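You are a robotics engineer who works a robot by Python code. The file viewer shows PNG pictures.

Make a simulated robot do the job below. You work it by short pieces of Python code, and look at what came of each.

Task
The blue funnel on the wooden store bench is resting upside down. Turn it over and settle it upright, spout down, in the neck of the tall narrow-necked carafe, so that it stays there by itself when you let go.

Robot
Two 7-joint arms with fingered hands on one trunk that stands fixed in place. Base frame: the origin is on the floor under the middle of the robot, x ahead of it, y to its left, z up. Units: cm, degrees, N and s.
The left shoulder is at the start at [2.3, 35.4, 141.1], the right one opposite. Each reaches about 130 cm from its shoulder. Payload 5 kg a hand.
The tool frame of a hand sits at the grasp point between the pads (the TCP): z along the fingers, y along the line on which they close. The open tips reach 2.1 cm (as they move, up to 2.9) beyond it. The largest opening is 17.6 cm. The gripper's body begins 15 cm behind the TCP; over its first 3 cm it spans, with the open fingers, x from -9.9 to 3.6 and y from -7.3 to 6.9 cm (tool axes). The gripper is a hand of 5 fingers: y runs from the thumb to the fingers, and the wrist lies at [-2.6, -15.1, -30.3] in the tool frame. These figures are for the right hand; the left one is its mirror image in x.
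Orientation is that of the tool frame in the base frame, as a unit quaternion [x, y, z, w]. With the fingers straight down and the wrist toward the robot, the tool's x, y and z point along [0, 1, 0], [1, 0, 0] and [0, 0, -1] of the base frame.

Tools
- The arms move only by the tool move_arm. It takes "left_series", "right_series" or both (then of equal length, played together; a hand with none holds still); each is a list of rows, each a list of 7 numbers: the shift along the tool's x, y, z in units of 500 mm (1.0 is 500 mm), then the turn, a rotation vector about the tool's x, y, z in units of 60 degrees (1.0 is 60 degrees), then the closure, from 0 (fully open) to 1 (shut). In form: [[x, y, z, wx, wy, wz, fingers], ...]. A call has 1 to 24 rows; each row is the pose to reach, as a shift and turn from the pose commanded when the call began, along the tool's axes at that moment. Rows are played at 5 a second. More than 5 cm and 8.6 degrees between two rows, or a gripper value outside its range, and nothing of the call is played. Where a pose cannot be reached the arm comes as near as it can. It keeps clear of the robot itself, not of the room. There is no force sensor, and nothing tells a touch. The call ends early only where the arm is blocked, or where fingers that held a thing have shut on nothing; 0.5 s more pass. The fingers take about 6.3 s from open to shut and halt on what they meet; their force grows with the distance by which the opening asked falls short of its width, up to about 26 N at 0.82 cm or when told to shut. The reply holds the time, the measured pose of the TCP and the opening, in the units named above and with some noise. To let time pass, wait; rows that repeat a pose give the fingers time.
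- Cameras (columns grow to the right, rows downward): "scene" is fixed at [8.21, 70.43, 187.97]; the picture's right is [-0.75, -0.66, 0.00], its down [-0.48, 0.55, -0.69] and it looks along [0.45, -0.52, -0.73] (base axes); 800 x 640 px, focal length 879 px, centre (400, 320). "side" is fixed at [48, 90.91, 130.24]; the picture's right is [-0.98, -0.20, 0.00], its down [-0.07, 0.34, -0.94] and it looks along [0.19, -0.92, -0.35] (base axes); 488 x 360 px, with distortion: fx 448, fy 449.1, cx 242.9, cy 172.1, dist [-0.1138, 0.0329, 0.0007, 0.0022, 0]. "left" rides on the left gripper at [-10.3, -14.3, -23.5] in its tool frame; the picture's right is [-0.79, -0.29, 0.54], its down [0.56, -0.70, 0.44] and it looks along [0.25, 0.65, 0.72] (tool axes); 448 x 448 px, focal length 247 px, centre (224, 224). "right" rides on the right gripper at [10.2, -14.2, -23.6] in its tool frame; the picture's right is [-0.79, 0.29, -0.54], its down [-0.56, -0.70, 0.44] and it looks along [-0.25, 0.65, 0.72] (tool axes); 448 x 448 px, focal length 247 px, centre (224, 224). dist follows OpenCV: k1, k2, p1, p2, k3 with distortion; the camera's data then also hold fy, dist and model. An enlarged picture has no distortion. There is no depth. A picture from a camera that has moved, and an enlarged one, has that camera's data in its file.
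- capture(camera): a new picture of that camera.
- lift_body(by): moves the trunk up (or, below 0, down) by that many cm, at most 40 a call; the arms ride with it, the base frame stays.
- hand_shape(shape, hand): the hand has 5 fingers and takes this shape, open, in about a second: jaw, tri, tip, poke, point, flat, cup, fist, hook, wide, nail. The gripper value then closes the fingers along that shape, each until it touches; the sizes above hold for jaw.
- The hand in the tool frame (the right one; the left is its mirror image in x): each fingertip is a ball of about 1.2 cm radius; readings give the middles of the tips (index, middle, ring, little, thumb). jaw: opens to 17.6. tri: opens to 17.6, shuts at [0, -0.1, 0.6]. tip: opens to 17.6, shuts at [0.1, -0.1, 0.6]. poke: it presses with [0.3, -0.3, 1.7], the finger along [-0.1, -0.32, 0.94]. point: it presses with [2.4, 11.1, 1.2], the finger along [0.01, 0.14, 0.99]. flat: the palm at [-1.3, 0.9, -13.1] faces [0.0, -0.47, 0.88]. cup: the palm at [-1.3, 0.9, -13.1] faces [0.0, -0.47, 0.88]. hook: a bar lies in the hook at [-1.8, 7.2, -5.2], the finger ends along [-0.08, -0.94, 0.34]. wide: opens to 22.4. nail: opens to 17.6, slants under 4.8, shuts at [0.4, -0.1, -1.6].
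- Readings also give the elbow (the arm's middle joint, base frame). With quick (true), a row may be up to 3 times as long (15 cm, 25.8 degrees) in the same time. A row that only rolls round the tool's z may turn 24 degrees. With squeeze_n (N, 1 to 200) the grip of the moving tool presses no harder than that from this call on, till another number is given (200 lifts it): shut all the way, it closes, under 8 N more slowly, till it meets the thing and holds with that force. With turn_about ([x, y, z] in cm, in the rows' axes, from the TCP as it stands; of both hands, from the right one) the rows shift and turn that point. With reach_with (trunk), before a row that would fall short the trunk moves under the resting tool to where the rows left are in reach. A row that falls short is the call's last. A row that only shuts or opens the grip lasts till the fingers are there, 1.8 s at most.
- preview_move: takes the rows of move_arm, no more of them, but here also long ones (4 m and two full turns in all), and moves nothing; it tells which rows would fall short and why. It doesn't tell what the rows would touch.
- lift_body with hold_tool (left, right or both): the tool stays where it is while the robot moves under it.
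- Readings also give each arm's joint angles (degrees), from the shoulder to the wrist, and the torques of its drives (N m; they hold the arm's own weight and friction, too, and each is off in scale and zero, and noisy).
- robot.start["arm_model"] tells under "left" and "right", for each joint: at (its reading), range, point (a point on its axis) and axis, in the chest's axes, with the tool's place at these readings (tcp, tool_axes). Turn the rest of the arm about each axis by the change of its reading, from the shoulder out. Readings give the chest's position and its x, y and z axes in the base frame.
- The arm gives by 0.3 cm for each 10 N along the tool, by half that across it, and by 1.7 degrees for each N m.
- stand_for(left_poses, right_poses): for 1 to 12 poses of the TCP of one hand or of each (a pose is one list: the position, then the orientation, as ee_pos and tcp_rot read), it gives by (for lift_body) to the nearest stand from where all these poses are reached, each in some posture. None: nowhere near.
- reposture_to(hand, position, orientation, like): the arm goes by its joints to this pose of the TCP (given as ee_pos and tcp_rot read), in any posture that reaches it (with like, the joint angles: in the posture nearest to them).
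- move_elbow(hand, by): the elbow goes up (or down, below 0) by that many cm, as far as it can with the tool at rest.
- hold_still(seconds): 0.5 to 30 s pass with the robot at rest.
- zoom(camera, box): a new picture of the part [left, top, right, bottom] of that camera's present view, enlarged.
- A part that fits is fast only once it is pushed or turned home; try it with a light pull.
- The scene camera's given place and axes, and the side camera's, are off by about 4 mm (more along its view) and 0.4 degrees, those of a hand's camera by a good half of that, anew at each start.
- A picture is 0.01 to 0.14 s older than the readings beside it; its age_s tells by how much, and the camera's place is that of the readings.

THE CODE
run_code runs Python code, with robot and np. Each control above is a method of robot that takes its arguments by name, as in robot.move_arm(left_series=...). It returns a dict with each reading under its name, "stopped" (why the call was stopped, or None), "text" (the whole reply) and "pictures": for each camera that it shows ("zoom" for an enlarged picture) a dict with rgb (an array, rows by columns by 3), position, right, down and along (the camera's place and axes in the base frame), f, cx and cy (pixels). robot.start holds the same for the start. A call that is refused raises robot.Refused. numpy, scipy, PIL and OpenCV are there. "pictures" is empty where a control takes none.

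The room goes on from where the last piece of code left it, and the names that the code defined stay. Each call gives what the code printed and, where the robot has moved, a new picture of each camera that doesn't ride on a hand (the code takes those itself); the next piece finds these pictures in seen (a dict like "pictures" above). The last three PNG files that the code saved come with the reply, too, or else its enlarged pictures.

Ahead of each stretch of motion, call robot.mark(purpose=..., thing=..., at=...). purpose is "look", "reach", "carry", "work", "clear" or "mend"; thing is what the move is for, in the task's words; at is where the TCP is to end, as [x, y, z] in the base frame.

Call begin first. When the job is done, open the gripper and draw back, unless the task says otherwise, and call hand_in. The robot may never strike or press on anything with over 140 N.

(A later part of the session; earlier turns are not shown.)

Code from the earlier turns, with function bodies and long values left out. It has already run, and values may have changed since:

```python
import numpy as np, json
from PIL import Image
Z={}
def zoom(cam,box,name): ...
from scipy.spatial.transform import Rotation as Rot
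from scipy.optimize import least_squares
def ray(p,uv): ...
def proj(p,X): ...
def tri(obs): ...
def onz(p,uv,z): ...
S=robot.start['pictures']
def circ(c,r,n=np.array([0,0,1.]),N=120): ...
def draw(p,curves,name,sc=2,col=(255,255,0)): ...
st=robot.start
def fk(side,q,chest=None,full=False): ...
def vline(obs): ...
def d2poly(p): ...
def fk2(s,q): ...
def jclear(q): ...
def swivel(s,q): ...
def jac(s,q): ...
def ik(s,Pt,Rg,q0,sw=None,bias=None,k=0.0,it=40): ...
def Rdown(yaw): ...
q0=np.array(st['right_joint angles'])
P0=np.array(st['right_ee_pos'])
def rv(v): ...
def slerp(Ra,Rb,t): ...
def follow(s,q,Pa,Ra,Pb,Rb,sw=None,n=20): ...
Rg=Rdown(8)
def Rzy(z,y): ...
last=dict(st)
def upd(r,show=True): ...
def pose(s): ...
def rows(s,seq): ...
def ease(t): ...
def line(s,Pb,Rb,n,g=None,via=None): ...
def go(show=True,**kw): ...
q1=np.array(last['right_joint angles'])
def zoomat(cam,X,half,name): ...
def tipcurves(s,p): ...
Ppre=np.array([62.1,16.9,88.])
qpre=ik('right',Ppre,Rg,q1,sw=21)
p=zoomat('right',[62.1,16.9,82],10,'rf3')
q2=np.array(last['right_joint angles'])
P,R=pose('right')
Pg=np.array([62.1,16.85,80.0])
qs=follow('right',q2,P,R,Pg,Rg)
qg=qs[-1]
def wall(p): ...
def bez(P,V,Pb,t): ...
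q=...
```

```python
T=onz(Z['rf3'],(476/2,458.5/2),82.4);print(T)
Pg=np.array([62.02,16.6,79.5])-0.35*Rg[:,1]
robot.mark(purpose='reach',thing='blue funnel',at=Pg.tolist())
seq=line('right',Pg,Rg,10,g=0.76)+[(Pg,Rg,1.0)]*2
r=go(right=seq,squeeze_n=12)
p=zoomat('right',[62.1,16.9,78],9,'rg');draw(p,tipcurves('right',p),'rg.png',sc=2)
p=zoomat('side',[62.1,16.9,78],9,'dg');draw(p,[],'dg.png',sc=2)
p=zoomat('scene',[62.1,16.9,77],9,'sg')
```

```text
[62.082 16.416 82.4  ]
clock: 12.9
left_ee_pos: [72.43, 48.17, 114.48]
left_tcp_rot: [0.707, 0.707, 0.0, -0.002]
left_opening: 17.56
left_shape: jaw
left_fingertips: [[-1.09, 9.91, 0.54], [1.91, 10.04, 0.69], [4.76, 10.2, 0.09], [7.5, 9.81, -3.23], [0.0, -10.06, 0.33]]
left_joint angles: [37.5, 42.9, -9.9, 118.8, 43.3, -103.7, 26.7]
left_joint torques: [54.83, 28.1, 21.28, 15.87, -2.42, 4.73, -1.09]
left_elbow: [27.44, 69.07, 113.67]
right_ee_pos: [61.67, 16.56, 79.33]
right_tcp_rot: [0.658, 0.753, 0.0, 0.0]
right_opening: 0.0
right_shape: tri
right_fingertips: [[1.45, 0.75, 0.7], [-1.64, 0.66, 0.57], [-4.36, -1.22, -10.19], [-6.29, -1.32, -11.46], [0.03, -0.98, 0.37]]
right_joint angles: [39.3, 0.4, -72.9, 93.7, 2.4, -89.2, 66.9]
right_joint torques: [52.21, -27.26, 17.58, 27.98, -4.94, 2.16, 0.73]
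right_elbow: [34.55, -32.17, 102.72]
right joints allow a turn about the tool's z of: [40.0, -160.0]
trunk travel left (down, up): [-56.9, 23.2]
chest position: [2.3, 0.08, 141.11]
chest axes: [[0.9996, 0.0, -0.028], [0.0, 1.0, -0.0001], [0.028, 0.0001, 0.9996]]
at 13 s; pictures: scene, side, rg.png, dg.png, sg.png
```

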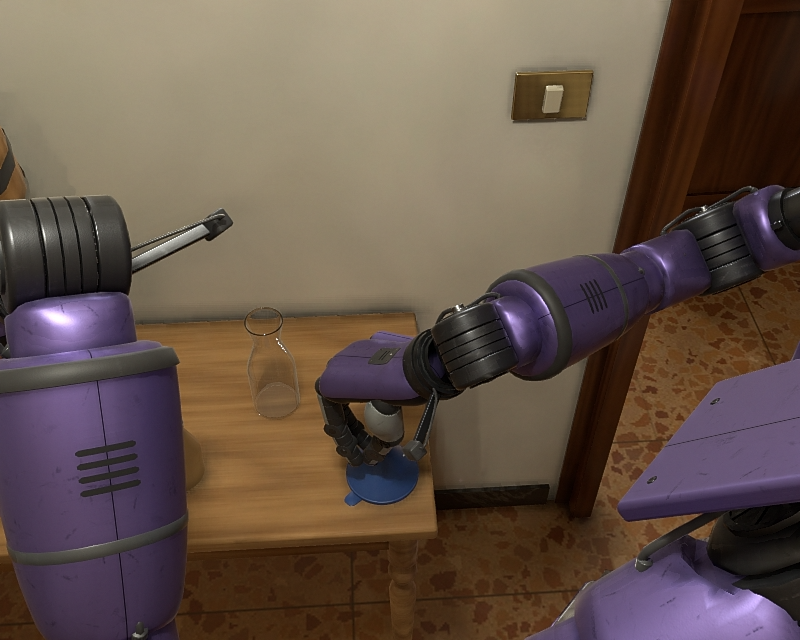

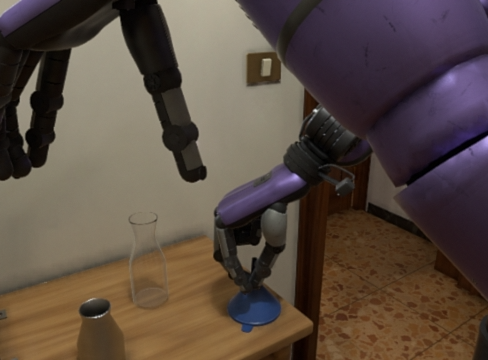

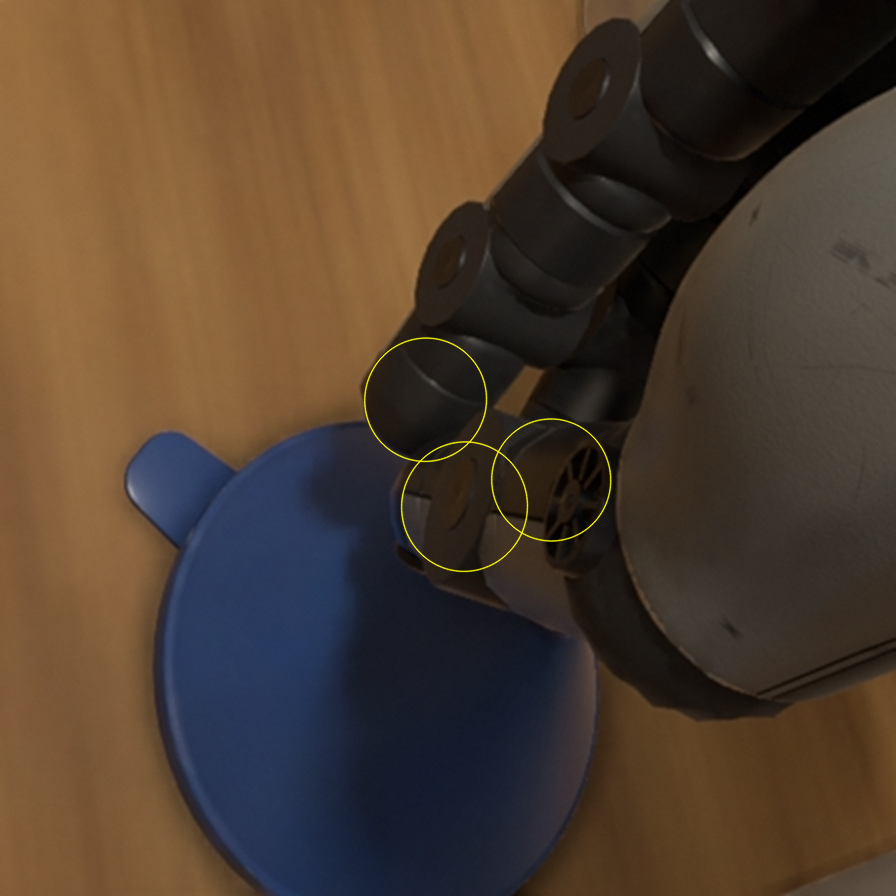

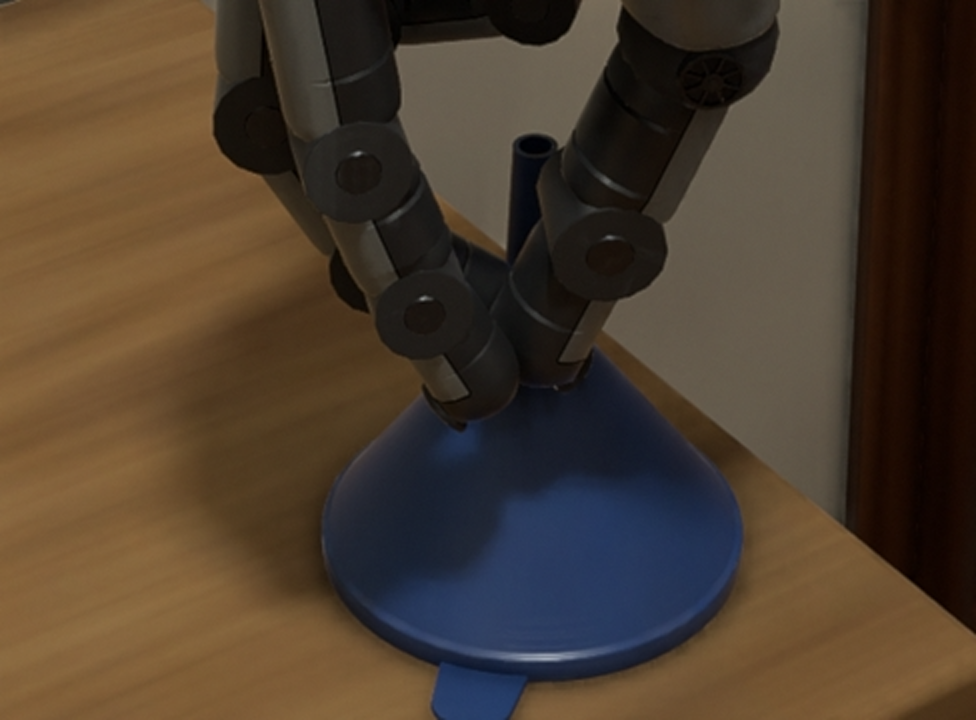

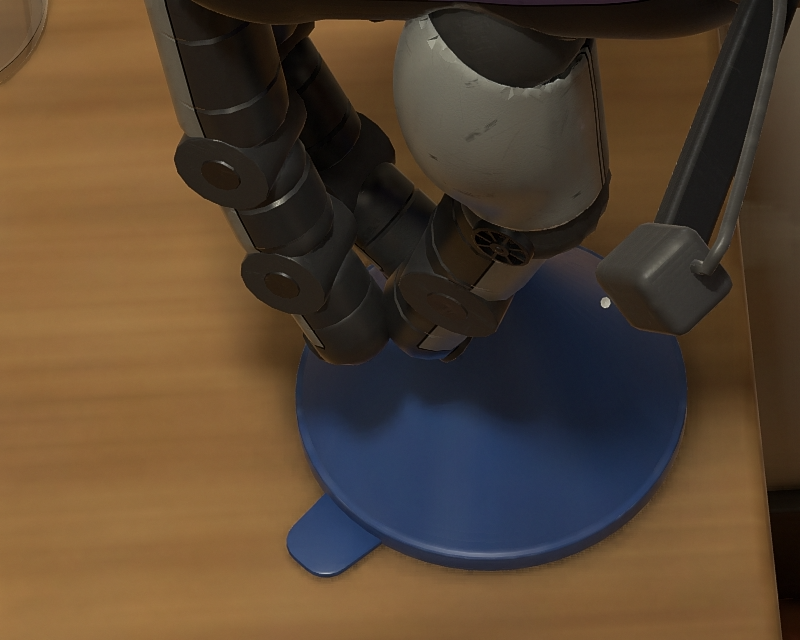

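```python
P,R=pose('right')
T=onz(Z['dg'],(535/2,145/2),82.33);print(T,R.T@(T-P))
def fitcirc(p,uvs,z):
    X=np.array([onz(p,uv,z) for uv in uvs])[:,:2]
    s=least_squares(lambda c:np.linalg.norm(X-c[:2],axis=1)-c[2],[*X.mean(0),5.7]);return s.x,s.fun.round(2)
print(fitcirc(Z['sg'],[(296,395),(302,440),(340,508),(420,550),(480,557),(580,533),(660,467),(687,385),(680,335),(590,250)],70.55))
print(fitcirc(Z['sf'],[(224,362),(240,428),(300,488),(400,511),(500,484),(570,413),(587,350),(560,272),(480,218),(330,219),(255,280)],70.55))
p=zoomat('side',P,4,'dg2');p['rgb']=(255*(p['rgb']/255.)**0.5).astype(np.uint8);draw(p,tipcurves('right',p),'dg2.png',sc=2)
p=zoomat('scene',P,5,'sg2');p['rgb']=(255*(p['rgb']/255.)**0.5).astype(np.uint8);draw(p,tipcurves('right',p),'sg2.png',sc=1);
```

```text
[61.587 13.491 82.33 ] [-3.03  -0.494 -3.   ]
(array([61.712, 13.803,  5.761]), array([-0.09, -0.03,  0.15,  0.07, -0.02, -0.14, -0.07,  0.04,  0.15, -0.07]))
(array([62.256, 16.965,  5.723]), array([ 0.01,  0.06,  0.07, -0.04, -0.08, -0.04,  0.06,  0.08, -0.06,  0.02, -0.09]))
at 13 s; pictures: dg2.png, sg2.png
```

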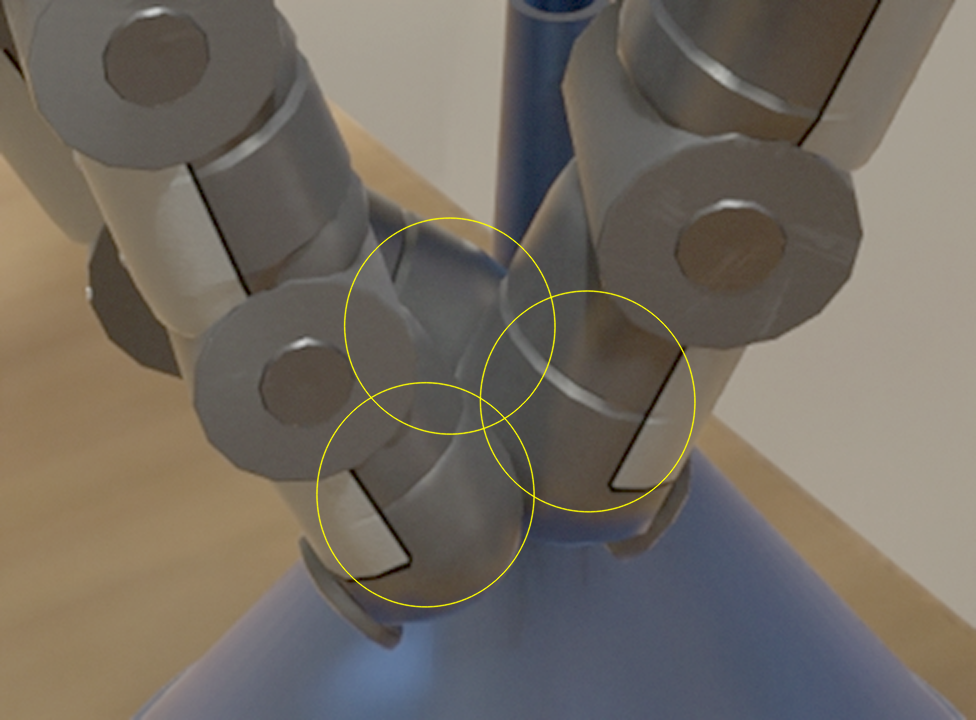

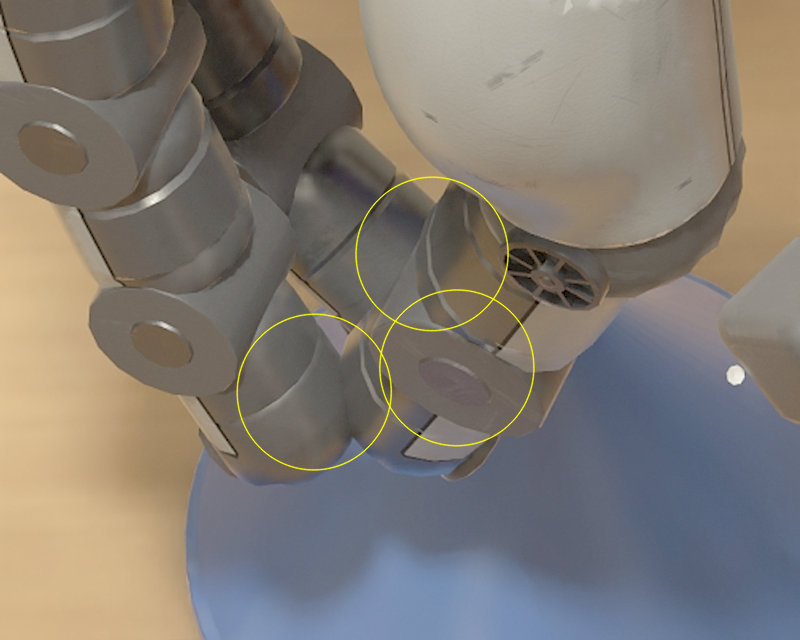

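```python
a=onz(Z['sf'],(229,515),70.1)[:2]-[62.256,16.965];b=onz(Z['sg'],(303,563),70.1)[:2]-[61.712,13.803]
print('tab az',np.degrees(np.arctan2(a[1],a[0])),np.degrees(np.arctan2(b[1],b[0])))
F=np.array([62.03,16.52,79.7])+[-0.55,-3.19,0]
Pg=F-0.3*Rg[:,1]
robot.mark(purpose='mend',thing='blue funnel',at=Pg.tolist())
P,R=pose('right')
seq=[(P,R,0.79)]+[(p,r_,0.79) for p,r_,_ in line('right',Pg,Rg,5)]
r=go(right=seq,show=False);print(r['stopped'],last['right_ee_pos'],last['right_opening'],last['right_fingertips'])
p=zoomat('right',F,7,'rg');draw(p,tipcurves('right',p),'rg.png',sc=2)
p=zoomat('side',F-[0,0,2],9,'dg');draw(p,[],'dg.png',sc=2)
p=zoomat('scene',F-[0,0,3],9,'sg')
```

```text
tab az 87.60795633466694 88.40496420212556
None [61.1, 13.4, 79.7] 3.95 [[1.5, 3.06, 0.69], [-1.5, 3.12, 0.67], [-4.4, -1.29, -9.65], [-6.37, -1.38, -10.87], [-0.04, -3.27, 0.55]]
at 15 s; pictures: scene, side, rg.png, dg.png, sg.png
```

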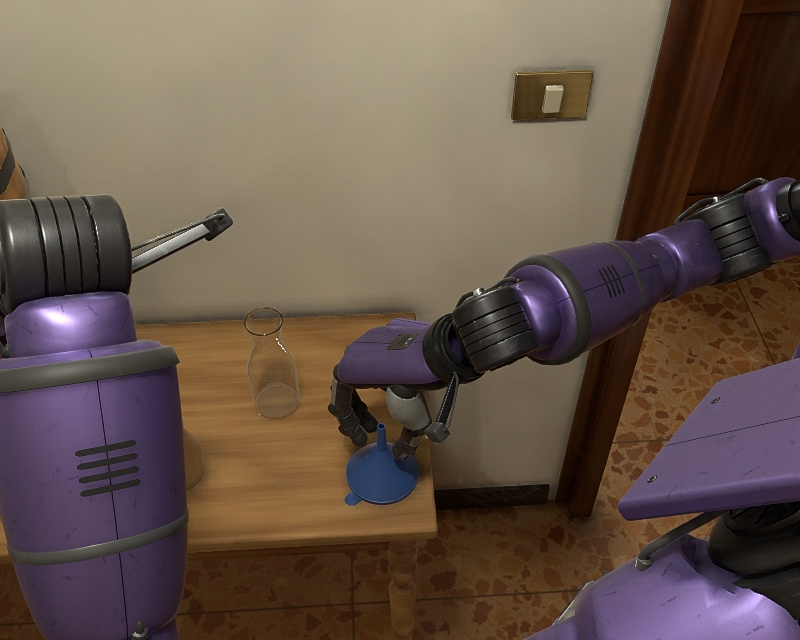

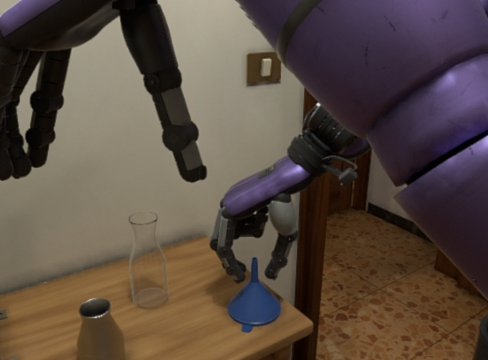

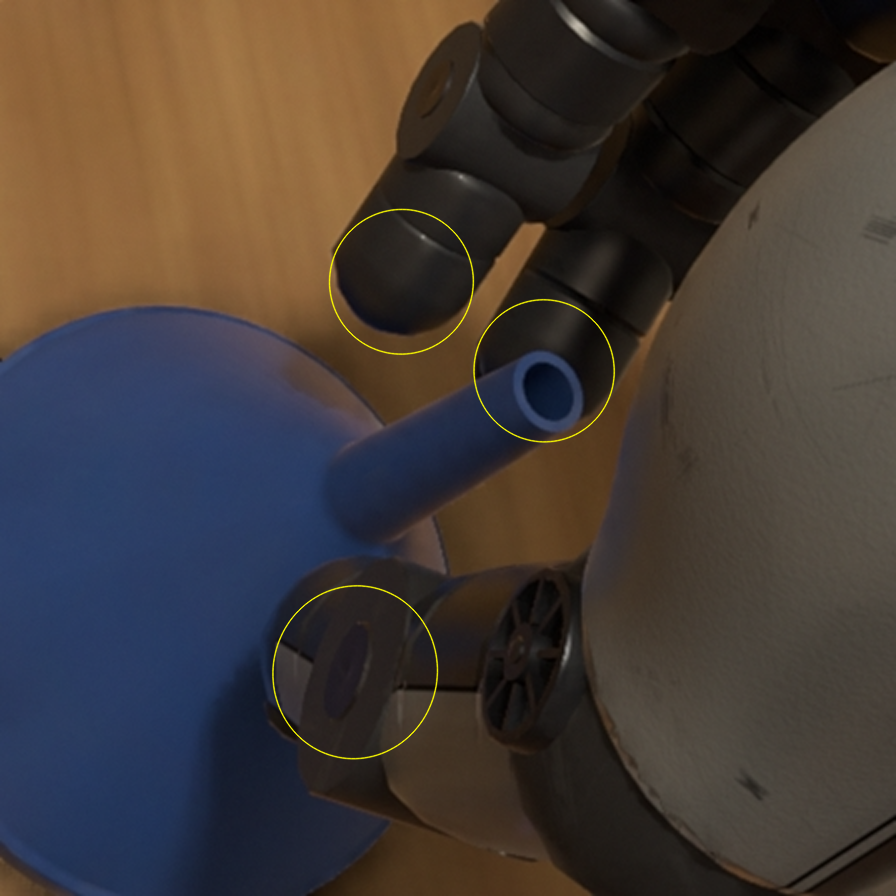

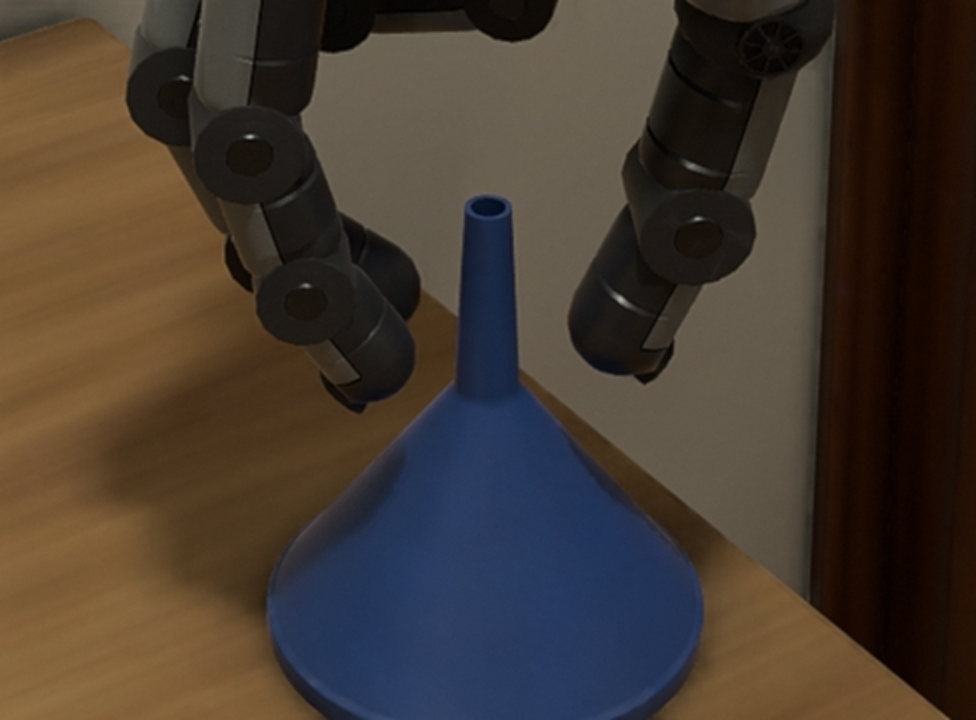

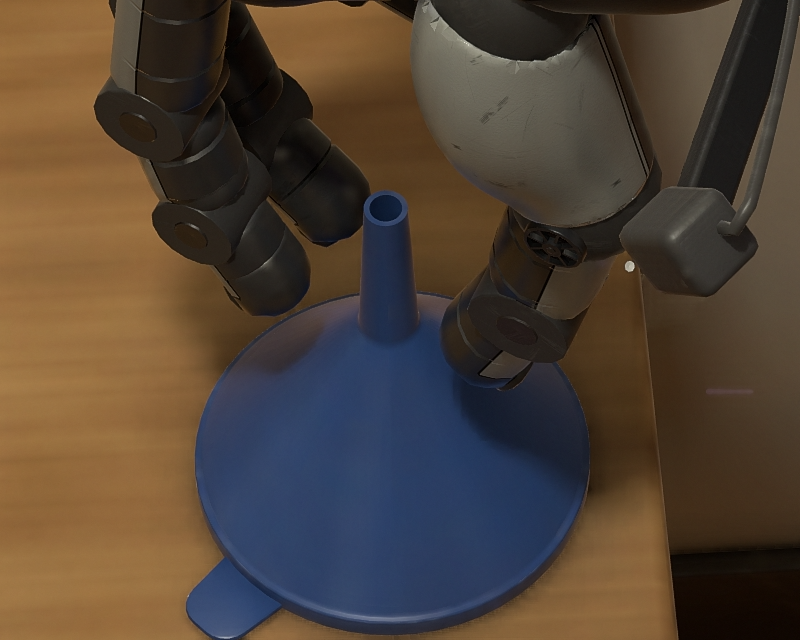

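```python
P,R=pose('right')
for nm,a,b,c in [('index',(274,280),(372,361),(405,267)),('middle',(334,208),(379,287),(548,357)),('thumb',(484,346),(616,325),None),('spout',(386,208),(488,207),(547,391)),('root',(389,321),(487,384),(373,489))]:
    o=[(Z['sg'],a),(Z['dg'],np.array(b)/2)]
    X,e=tri(o);print(nm,R.T@(X-P),e)
    if c: X,e=tri(o+[(Z['rg'],np.array(c)/2)]);print('    ',R.T@(X-P),e)
print(jclear(np.array(last['right_joint angles'])))
```

```text
index [1.995 3.275 0.699] [0.02, 0.02]
     [1.656 3.378 0.908] [0.2, 0.07, 0.21]
middle [-0.826  3.215  0.405] [0.09, 0.09]
     [-1.244  3.305  0.664] [0.27, 0.05, 0.23]
thumb [ 0.869 -2.894  0.255] [0.13, 0.13]
spout [ 0.438  0.484 -2.89 ] [0.01, 0.01]
     [ 0.098  0.526 -2.641] [0.19, 0.05, 0.16]
root [0.508 0.442 2.27 ] [0.01, 0.01]
     [0.103 0.514 2.569] [0.22, 0.06, 0.18]
13.988972356733687
at 15 s; pictures: none, as the robot has not moved
```

```python
P,R=pose('right');Pg=P-0.12*R[:,0]
robot.mark(purpose='mend',thing='blue funnel',at=Pg.tolist())
r=go(right=[(Pg,R,1.0)]*3,squeeze_n=7.5,show=False);print(r['stopped'],last['clock'],last['right_ee_pos'],last['right_opening'],last['right_fingertips'])
p=zoomat('right',F,7,'rg');draw(p,tipcurves('right',p),'rg.png',sc=2)
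p=zoomat('side',F-[0,0,3],9,'dg');draw(p,[],'dg.png',sc=2)
p=zoomat('scene',F-[0,0,3],9,'sg')
```

```text
None 16.1 [61.1, 13.2, 79.93] 1.86 [[1.46, 2.01, 0.68], [-1.43, 1.81, 0.72], [-4.4, -1.29, -9.65], [-6.37, -1.38, -10.87], [0.01, -2.49, 0.51]]
at 16 s; pictures: scene, side, rg.png, dg.png, sg.png
```

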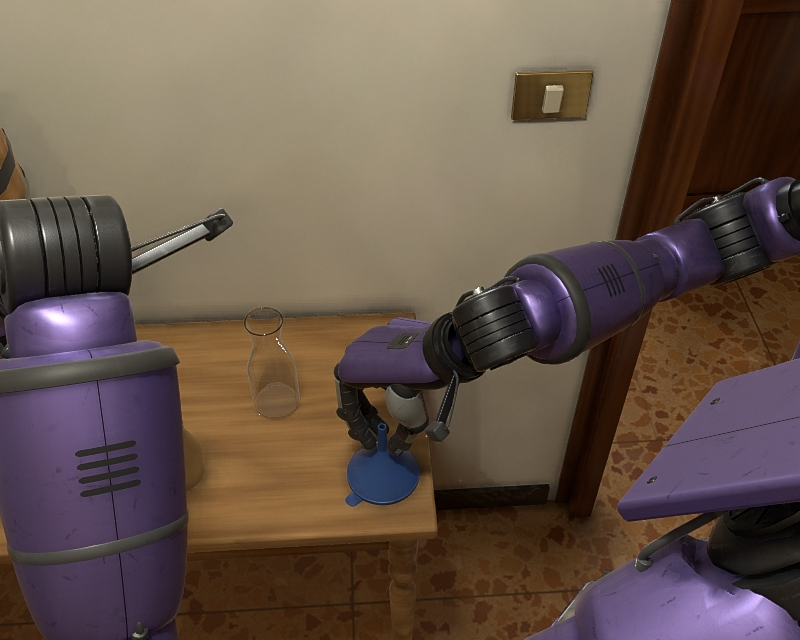

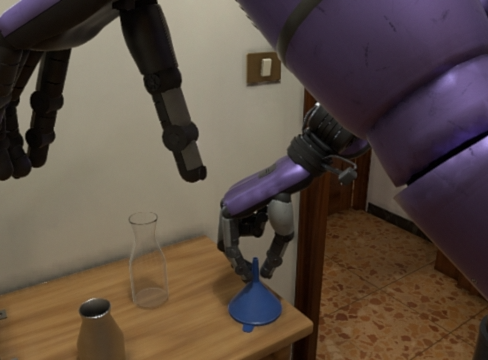

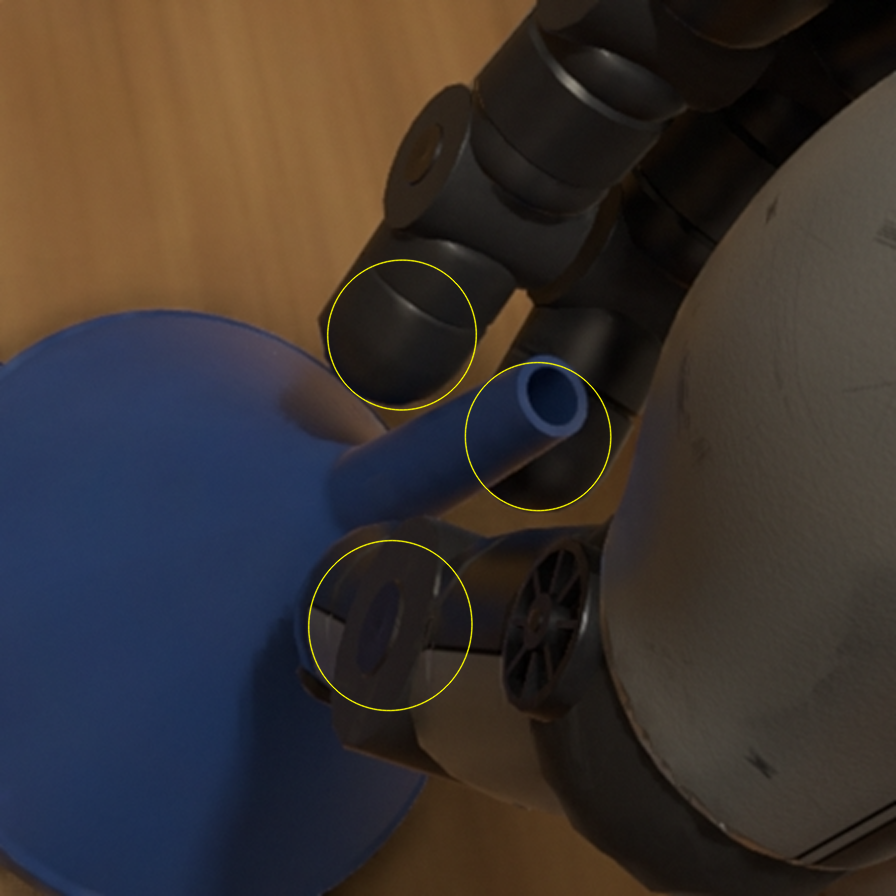

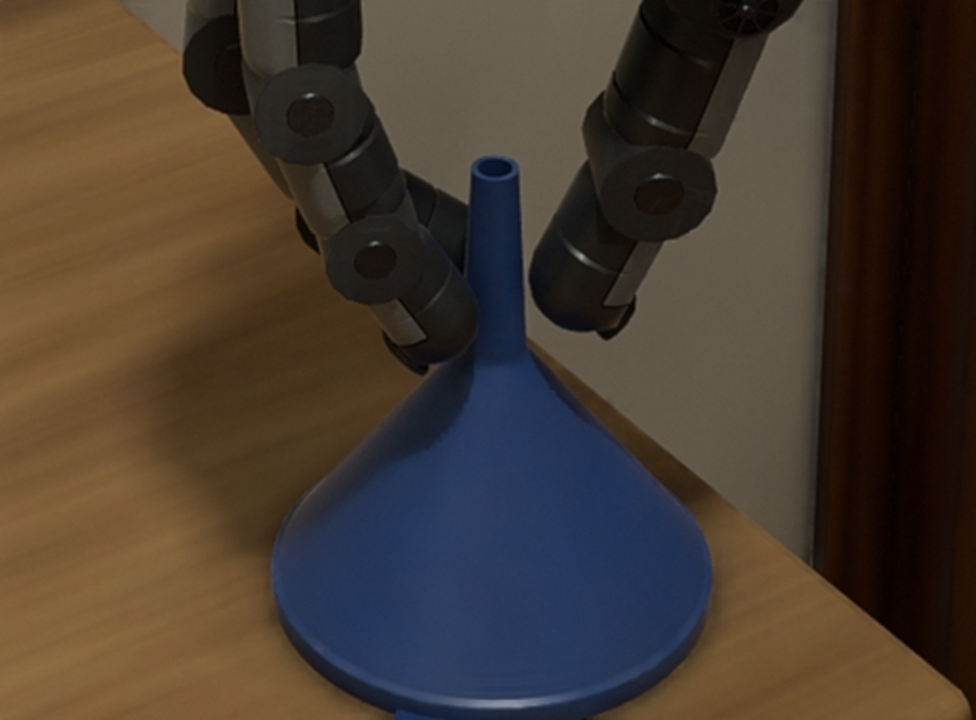

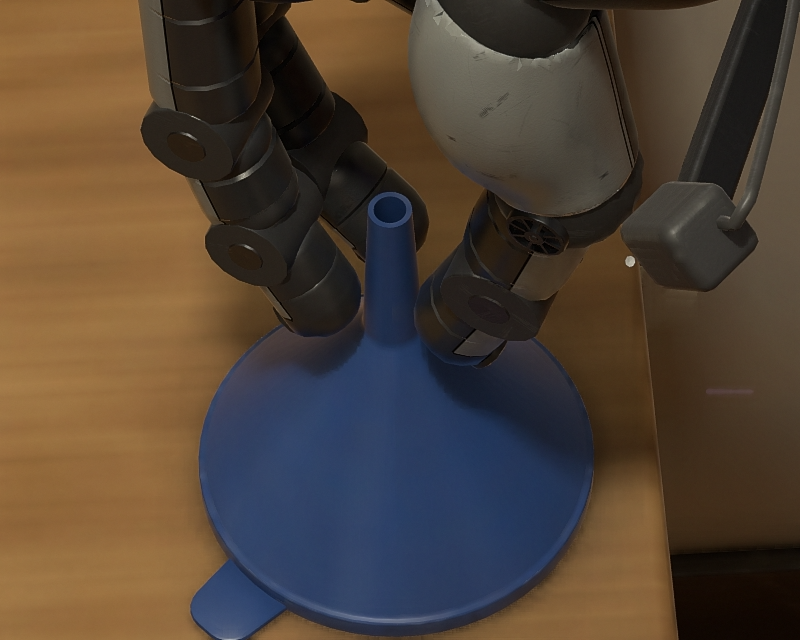

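```python
r=upd(robot.hold_still(seconds=1.0),False);print(r['stopped'],last['clock'],last['right_ee_pos'],last['right_opening'],last['right_fingertips'])
p=zoomat('right',F,7,'rg');draw(p,tipcurves('right',p),'rg.png',sc=2)
p=zoomat('side',F-[0,0,3],9,'dg');draw(p,[],'dg.png',sc=2)
p=zoomat('scene',F-[0,0,3],9,'sg')
```

```text
None 17.4 [61.1, 13.2, 79.93] 0.89 [[1.51, 1.4, 0.64], [-1.61, 1.0, 0.63], [-4.27, -1.21, -10.68], [-6.32, -1.2, -11.67], [-0.03, -1.95, 0.41]]
at 17 s; pictures: scene, side, rg.png, dg.png, sg.png
```

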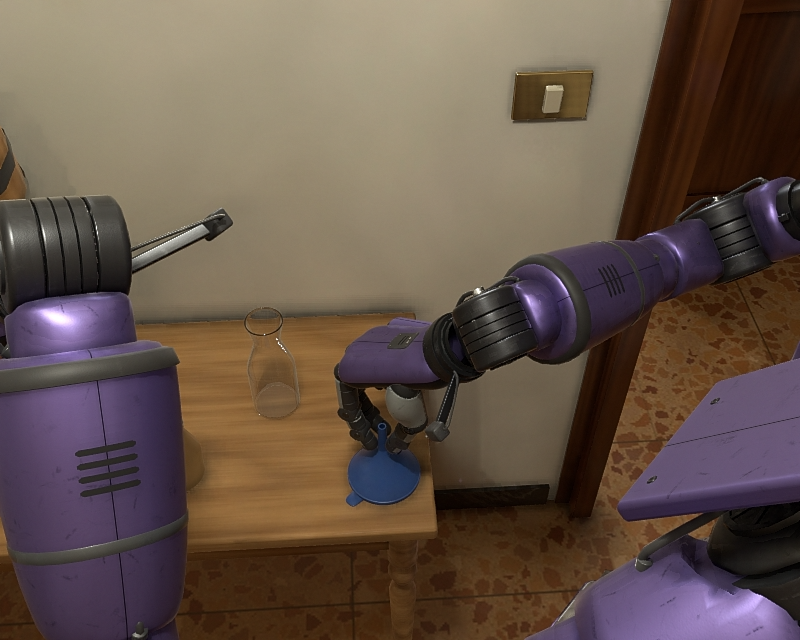

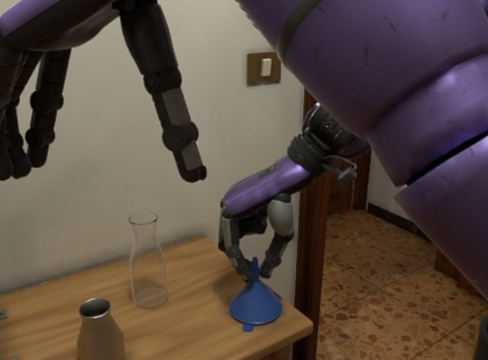

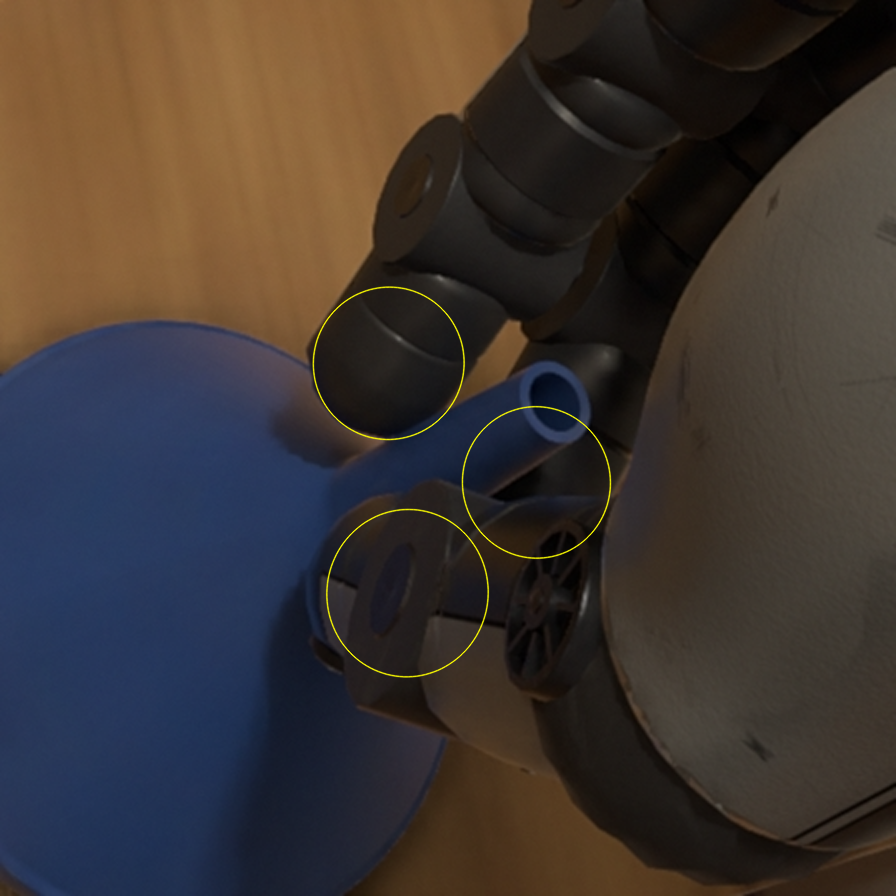

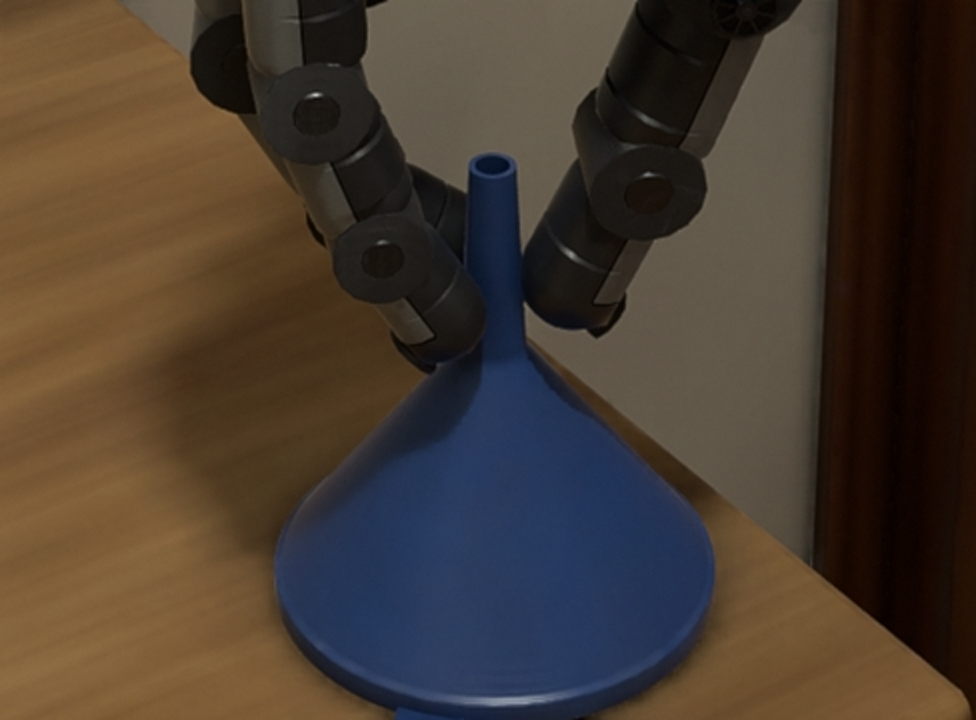

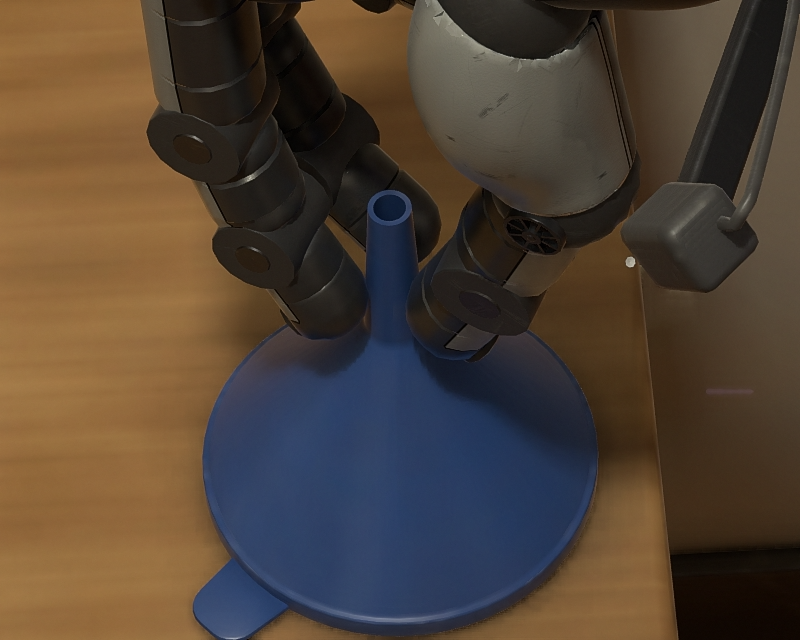

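```python
P,R=pose('right');qg=np.array(last['right_joint angles'])
def turnpath(Ph,Rh,N=24):
    seq=[]
    for i in range(1,N+1):
        t=i/N;u=np.clip((t-0.1)/0.9,0,1)
        seq.append((bez(P,P+[-1,6,11],Ph,ease(t)),slerp(R,Rh,ease(u)),1.0))
    return seq
for n,Ph,yy in [([0.1,0.88,0.45],[65,16,96],[1,0,0]),([0.2,0.85,0.48],[64,18,96],[1,-0.1,0])]:
    n=np.array(n)/np.linalg.norm(n);Ph=np.array(Ph,float);Rh=Rzy(n,yy);q=qg
    seq=turnpath(Ph,Rh)
    print(robot.preview_move(right_series=rows('right',seq))['text'])
    for i,(p_,r_,_) in enumerate(seq):
        q=ik('right',p_,r_,q)
        if i%2==1:
            pts=fk2('right',q)[2];c=p_+r_[:,2]*10
            print('   ',i+1,q.round(0),round(swivel('right',q)),pts[3].round(0),pts[5].round(0),'jamb',round(jclear(q),1),'rim',c.round(0),'low',circ(c,5.8,r_[:,2])[:,2].min().round(1),np.degrees(np.arccos(-r_[2,2])).round())
    Rl=Rzy(-n,[1,0,0]);Pl=Ph+n*10
    ql=follow('left',np.array(st['left_joint angles']),np.array(st['left_ee_pos']),Rdown(0),Pl,Rl)[-1]
    print('  L',Pl,ql.round(0),fk2('left',ql)[2][3].round(0),fk2('left',ql)[2][5].round(0))
```

```text
every row is in reach
right fingertips at the last pose, as now bent (base frame): [[66.5, 15.8, 97.5], [66.1, 17.1, 94.7], [62.8, 8.6, 87.3], [62.7, 8.5, 85.0], [63.1, 16.5, 96.2]]
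    2 [ 39.   4. -72.  99.   4. -91.  66.] 42 [ 34. -35. 103.] [ 45.   9. 112.] jamb 14.0 rim [61. 14. 71.] low 70.7 0.0
    4 [ 38.   5. -71. 101.   4. -89.  67.] 41 [ 34. -36. 102.] [ 45.   7. 113.] jamb 13.8 rim [61. 15. 72.] low 71.6 4.0
    6 [ 36.   8. -68. 105.   5. -84.  70.] 40 [ 32. -39. 101.] [ 45.   4. 113.] jamb 13.7 rim [61. 17. 74.] low 72.7 11.0
    8 [ 33.  11. -64. 108.   7. -76.  73.] 38 [ 30. -42. 100.] [ 45.   0. 113.] jamb 14.8 rim [61. 20. 76.] low 74.1 22.0
    10 [ 28.  15. -60. 111.   8. -64.  77.] 36 [ 26. -45.  98.] [ 45.  -5. 111.] jamb 16.7 rim [61. 22. 79.] low 76.0 35.0
    12 [ 22.  18. -56. 111.  10. -48.  82.] 34 [ 22. -48.  97.] [ 45.  -9. 107.] jamb 18.4 rim [62. 25. 83.] low 78.5 50.0
    14 [ 17.  19. -52. 108.  12. -31.  86.] 32 [ 18. -49.  96.] [ 45. -12. 101.] jamb 19.8 rim [62. 26. 87.] low 81.7 65.0
    16 [ 13.  18. -50. 102.  15. -13.  89.] 30 [ 15. -48.  94.] [ 45. -13.  96.] jamb 21.0 rim [63. 27. 91.] low 85.2 79.0
    18 [ 11.  16. -50.  95.  19.   3.  92.] 28 [ 14. -47.  94.] [ 45. -13.  90.] jamb 22.1 rim [64. 27. 94.] low 88.7 93.0
    20 [ 11.  14. -51.  88.  22.  16.  95.] 27 [ 14. -45.  93.] [ 45. -11.  85.] jamb 23.2 rim [65. 26. 97.] low 91.7 104.0
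    22 [ 12.  12. -51.  83.  23.  25.  98.] 25 [ 14. -43.  93.] [ 45. -10.  82.] jamb 24.3 rim [66. 25. 99.] low 94.0 112.0
    24 [ 12.  10. -52.  79.  24.  31. 100.] 24 [ 14. -41.  93.] [45. -9. 81.] jamb 25.1 rim [ 66.  25. 101.] low 95.4 117.0
  L [ 66.007  24.858 100.53 ] [  6.  16.  12. 111.  72. -78.  24.] [10. 50. 94.] [ 52.  55. 113.]
every row is in reach
right fingertips at the last pose, as now bent (base frame): [[65.5, 17.6, 97.5], [65.2, 19.0, 94.7], [60.9, 11.2, 87.0], [60.8, 11.2, 84.8], [62.2, 18.7, 96.2]]
    2 [ 39.   4. -72.  99.   4. -91.  66.] 42 [ 34. -35. 103.] [ 45.   9. 112.] jamb 14.0 rim [61. 14. 71.] low 70.7 0.0
    4 [ 38.   5. -71. 101.   4. -89.  68.] 41 [ 34. -36. 102.] [ 45.   7. 113.] jamb 13.8 rim [61. 15. 72.] low 71.6 4.0
    6 [ 36.   8. -68. 105.   4. -84.  71.] 40 [ 32. -39. 101.] [ 44.   4. 113.] jamb 13.9 rim [61. 17. 74.] low 72.7 12.0
    8 [ 32.  11. -65. 109.   4. -76.  75.] 38 [ 30. -42. 100.] [ 44.   0. 112.] jamb 15.3 rim [61. 20. 76.] low 74.1 22.0
    10 [ 27.  15. -61. 111.   4. -64.  80.] 36 [ 26. -45.  98.] [ 43.  -4. 110.] jamb 17.6 rim [61. 23. 79.] low 76.0 36.0
    12 [ 21.  17. -57. 111.   3. -48.  86.] 33 [ 21. -47.  96.] [ 43.  -8. 106.] jamb 20.2 rim [62. 25. 83.] low 78.6 50.0
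    14 [ 14.  17. -52. 108.   1. -30.  92.] 28 [ 15. -47.  94.] [ 42. -10. 100.] jamb 23.0 rim [63. 27. 87.] low 81.8 66.0
    16 [  7.  14. -47. 102.  -0. -13.  97.] 20 [ 10. -45.  93.] [ 42. -11.  94.] jamb 26.0 rim [63. 28. 91.] low 85.4 81.0
    18 [  4.   9. -43.  95.   1.   3. 100.] 13 [  7. -41.  92.] [41. -9. 89.] jamb 28.9 rim [64. 28. 95.] low 89.0 94.0
    20 [  2.   5. -41.  88.   3.  16. 102.] 7 [  6. -37.  91.] [41. -7. 84.] jamb 31.3 rim [65. 28. 98.] low 92.1 106.0
    22 [  2.   1. -40.  82.   6.  25. 103.] 3 [  6. -34.  91.] [41. -5. 82.] jamb 33.2 rim [ 66.  27. 100.] low 94.4 114.0
    24 [  3.  -1. -40.  78.   7.  30. 105.] 1 [  7. -32.  91.] [41. -4. 80.] jamb 34.4 rim [ 66.  27. 101.] low 95.7 119.0
  L [ 66.007  26.53  100.817] [ 11.  19.  11. 107.  74. -84.  23.] [14. 53. 96.] [ 55.  57. 115.]
at 17 s; pictures: scene, side
```

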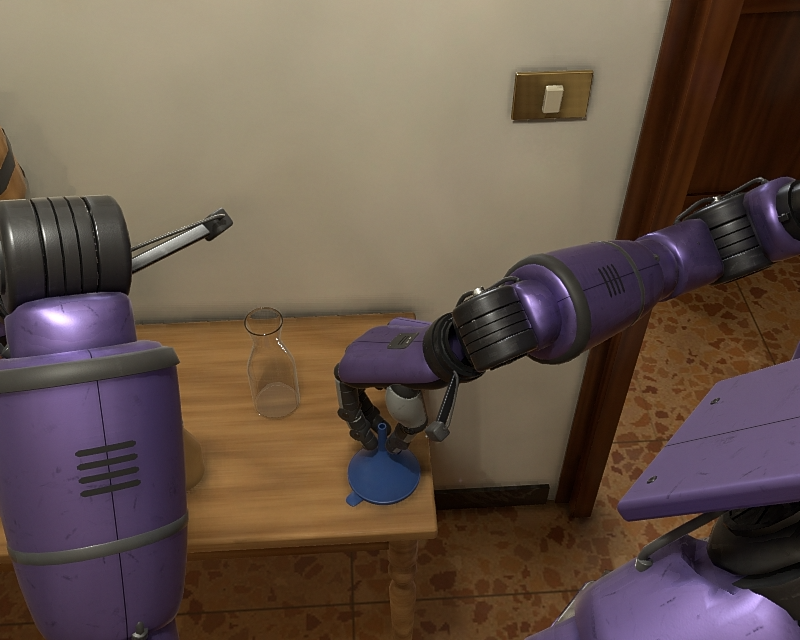

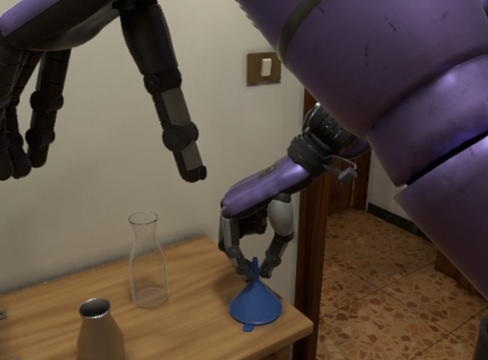

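```python
n=np.array([0.1,0.88,0.47]);n/=np.linalg.norm(n);Ph=np.array([66,15,96.]);Rh=Rzy(n,[1,0,0])
Pa,Ra=pose('right')
def tp(t):
    u=np.clip((t-0.08)/0.92,0,1)
    return (bez(Pa,Pa+[-0.3,3.5,11],Ph,t),slerp(Ra,Rh,u),1.0)
seq=[tp(0.45*ease(i/13)) for i in range(1,14)]
q=qg;cl=[]
for p_,r_,_ in seq: q=ik('right',p_,r_,q);cl.append(jclear(q))
print(min(cl))
assert min(cl)>12
robot.mark(purpose='carry',thing='blue funnel',at=Ph.tolist())
r=go(right=seq,show=False);print(r['stopped'],last['clock'],last['right_ee_pos'],last['right_opening'],last['right_fingertips'],last['right_elbow'])
P,R=pose('right')
def fun(c,ax):
    ax=np.array(ax)/np.linalg.norm(ax)   # c: rim centre, ax: spout -> mouth
    return [circ(c-ax*h,r,ax) for h,r in [(0,5.73),(0.6,5.73),(7.25,0.87),(12.35,0.6)]]
cs=fun(P+R[:,2]*9.9,R[:,2])
p=zoomat('right',P+4*R[:,2],9,'rg');draw(p,cs,'rg.png',sc=2)
p=zoomat('side',P+4*R[:,2],10,'dg');draw(p,cs,'dg.png',sc=2)
p=zoomat('scene',P+4*R[:,2],10,'sg');draw(p,cs,'sg.png',sc=1);
```

```text
13.341748196509247
None 20.5 [62.09, 15.21, 88.54] 0.58 [[1.43, 1.29, 0.76], [-1.61, 1.0, 0.63], [-4.39, -0.66, -11.34], [-6.52, -0.99, -12.41], [0.04, -1.96, 0.52]] [22.66, -48.32, 97.5]
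at 21 s; pictures: scene, side, rg.png, dg.png, sg.png
```

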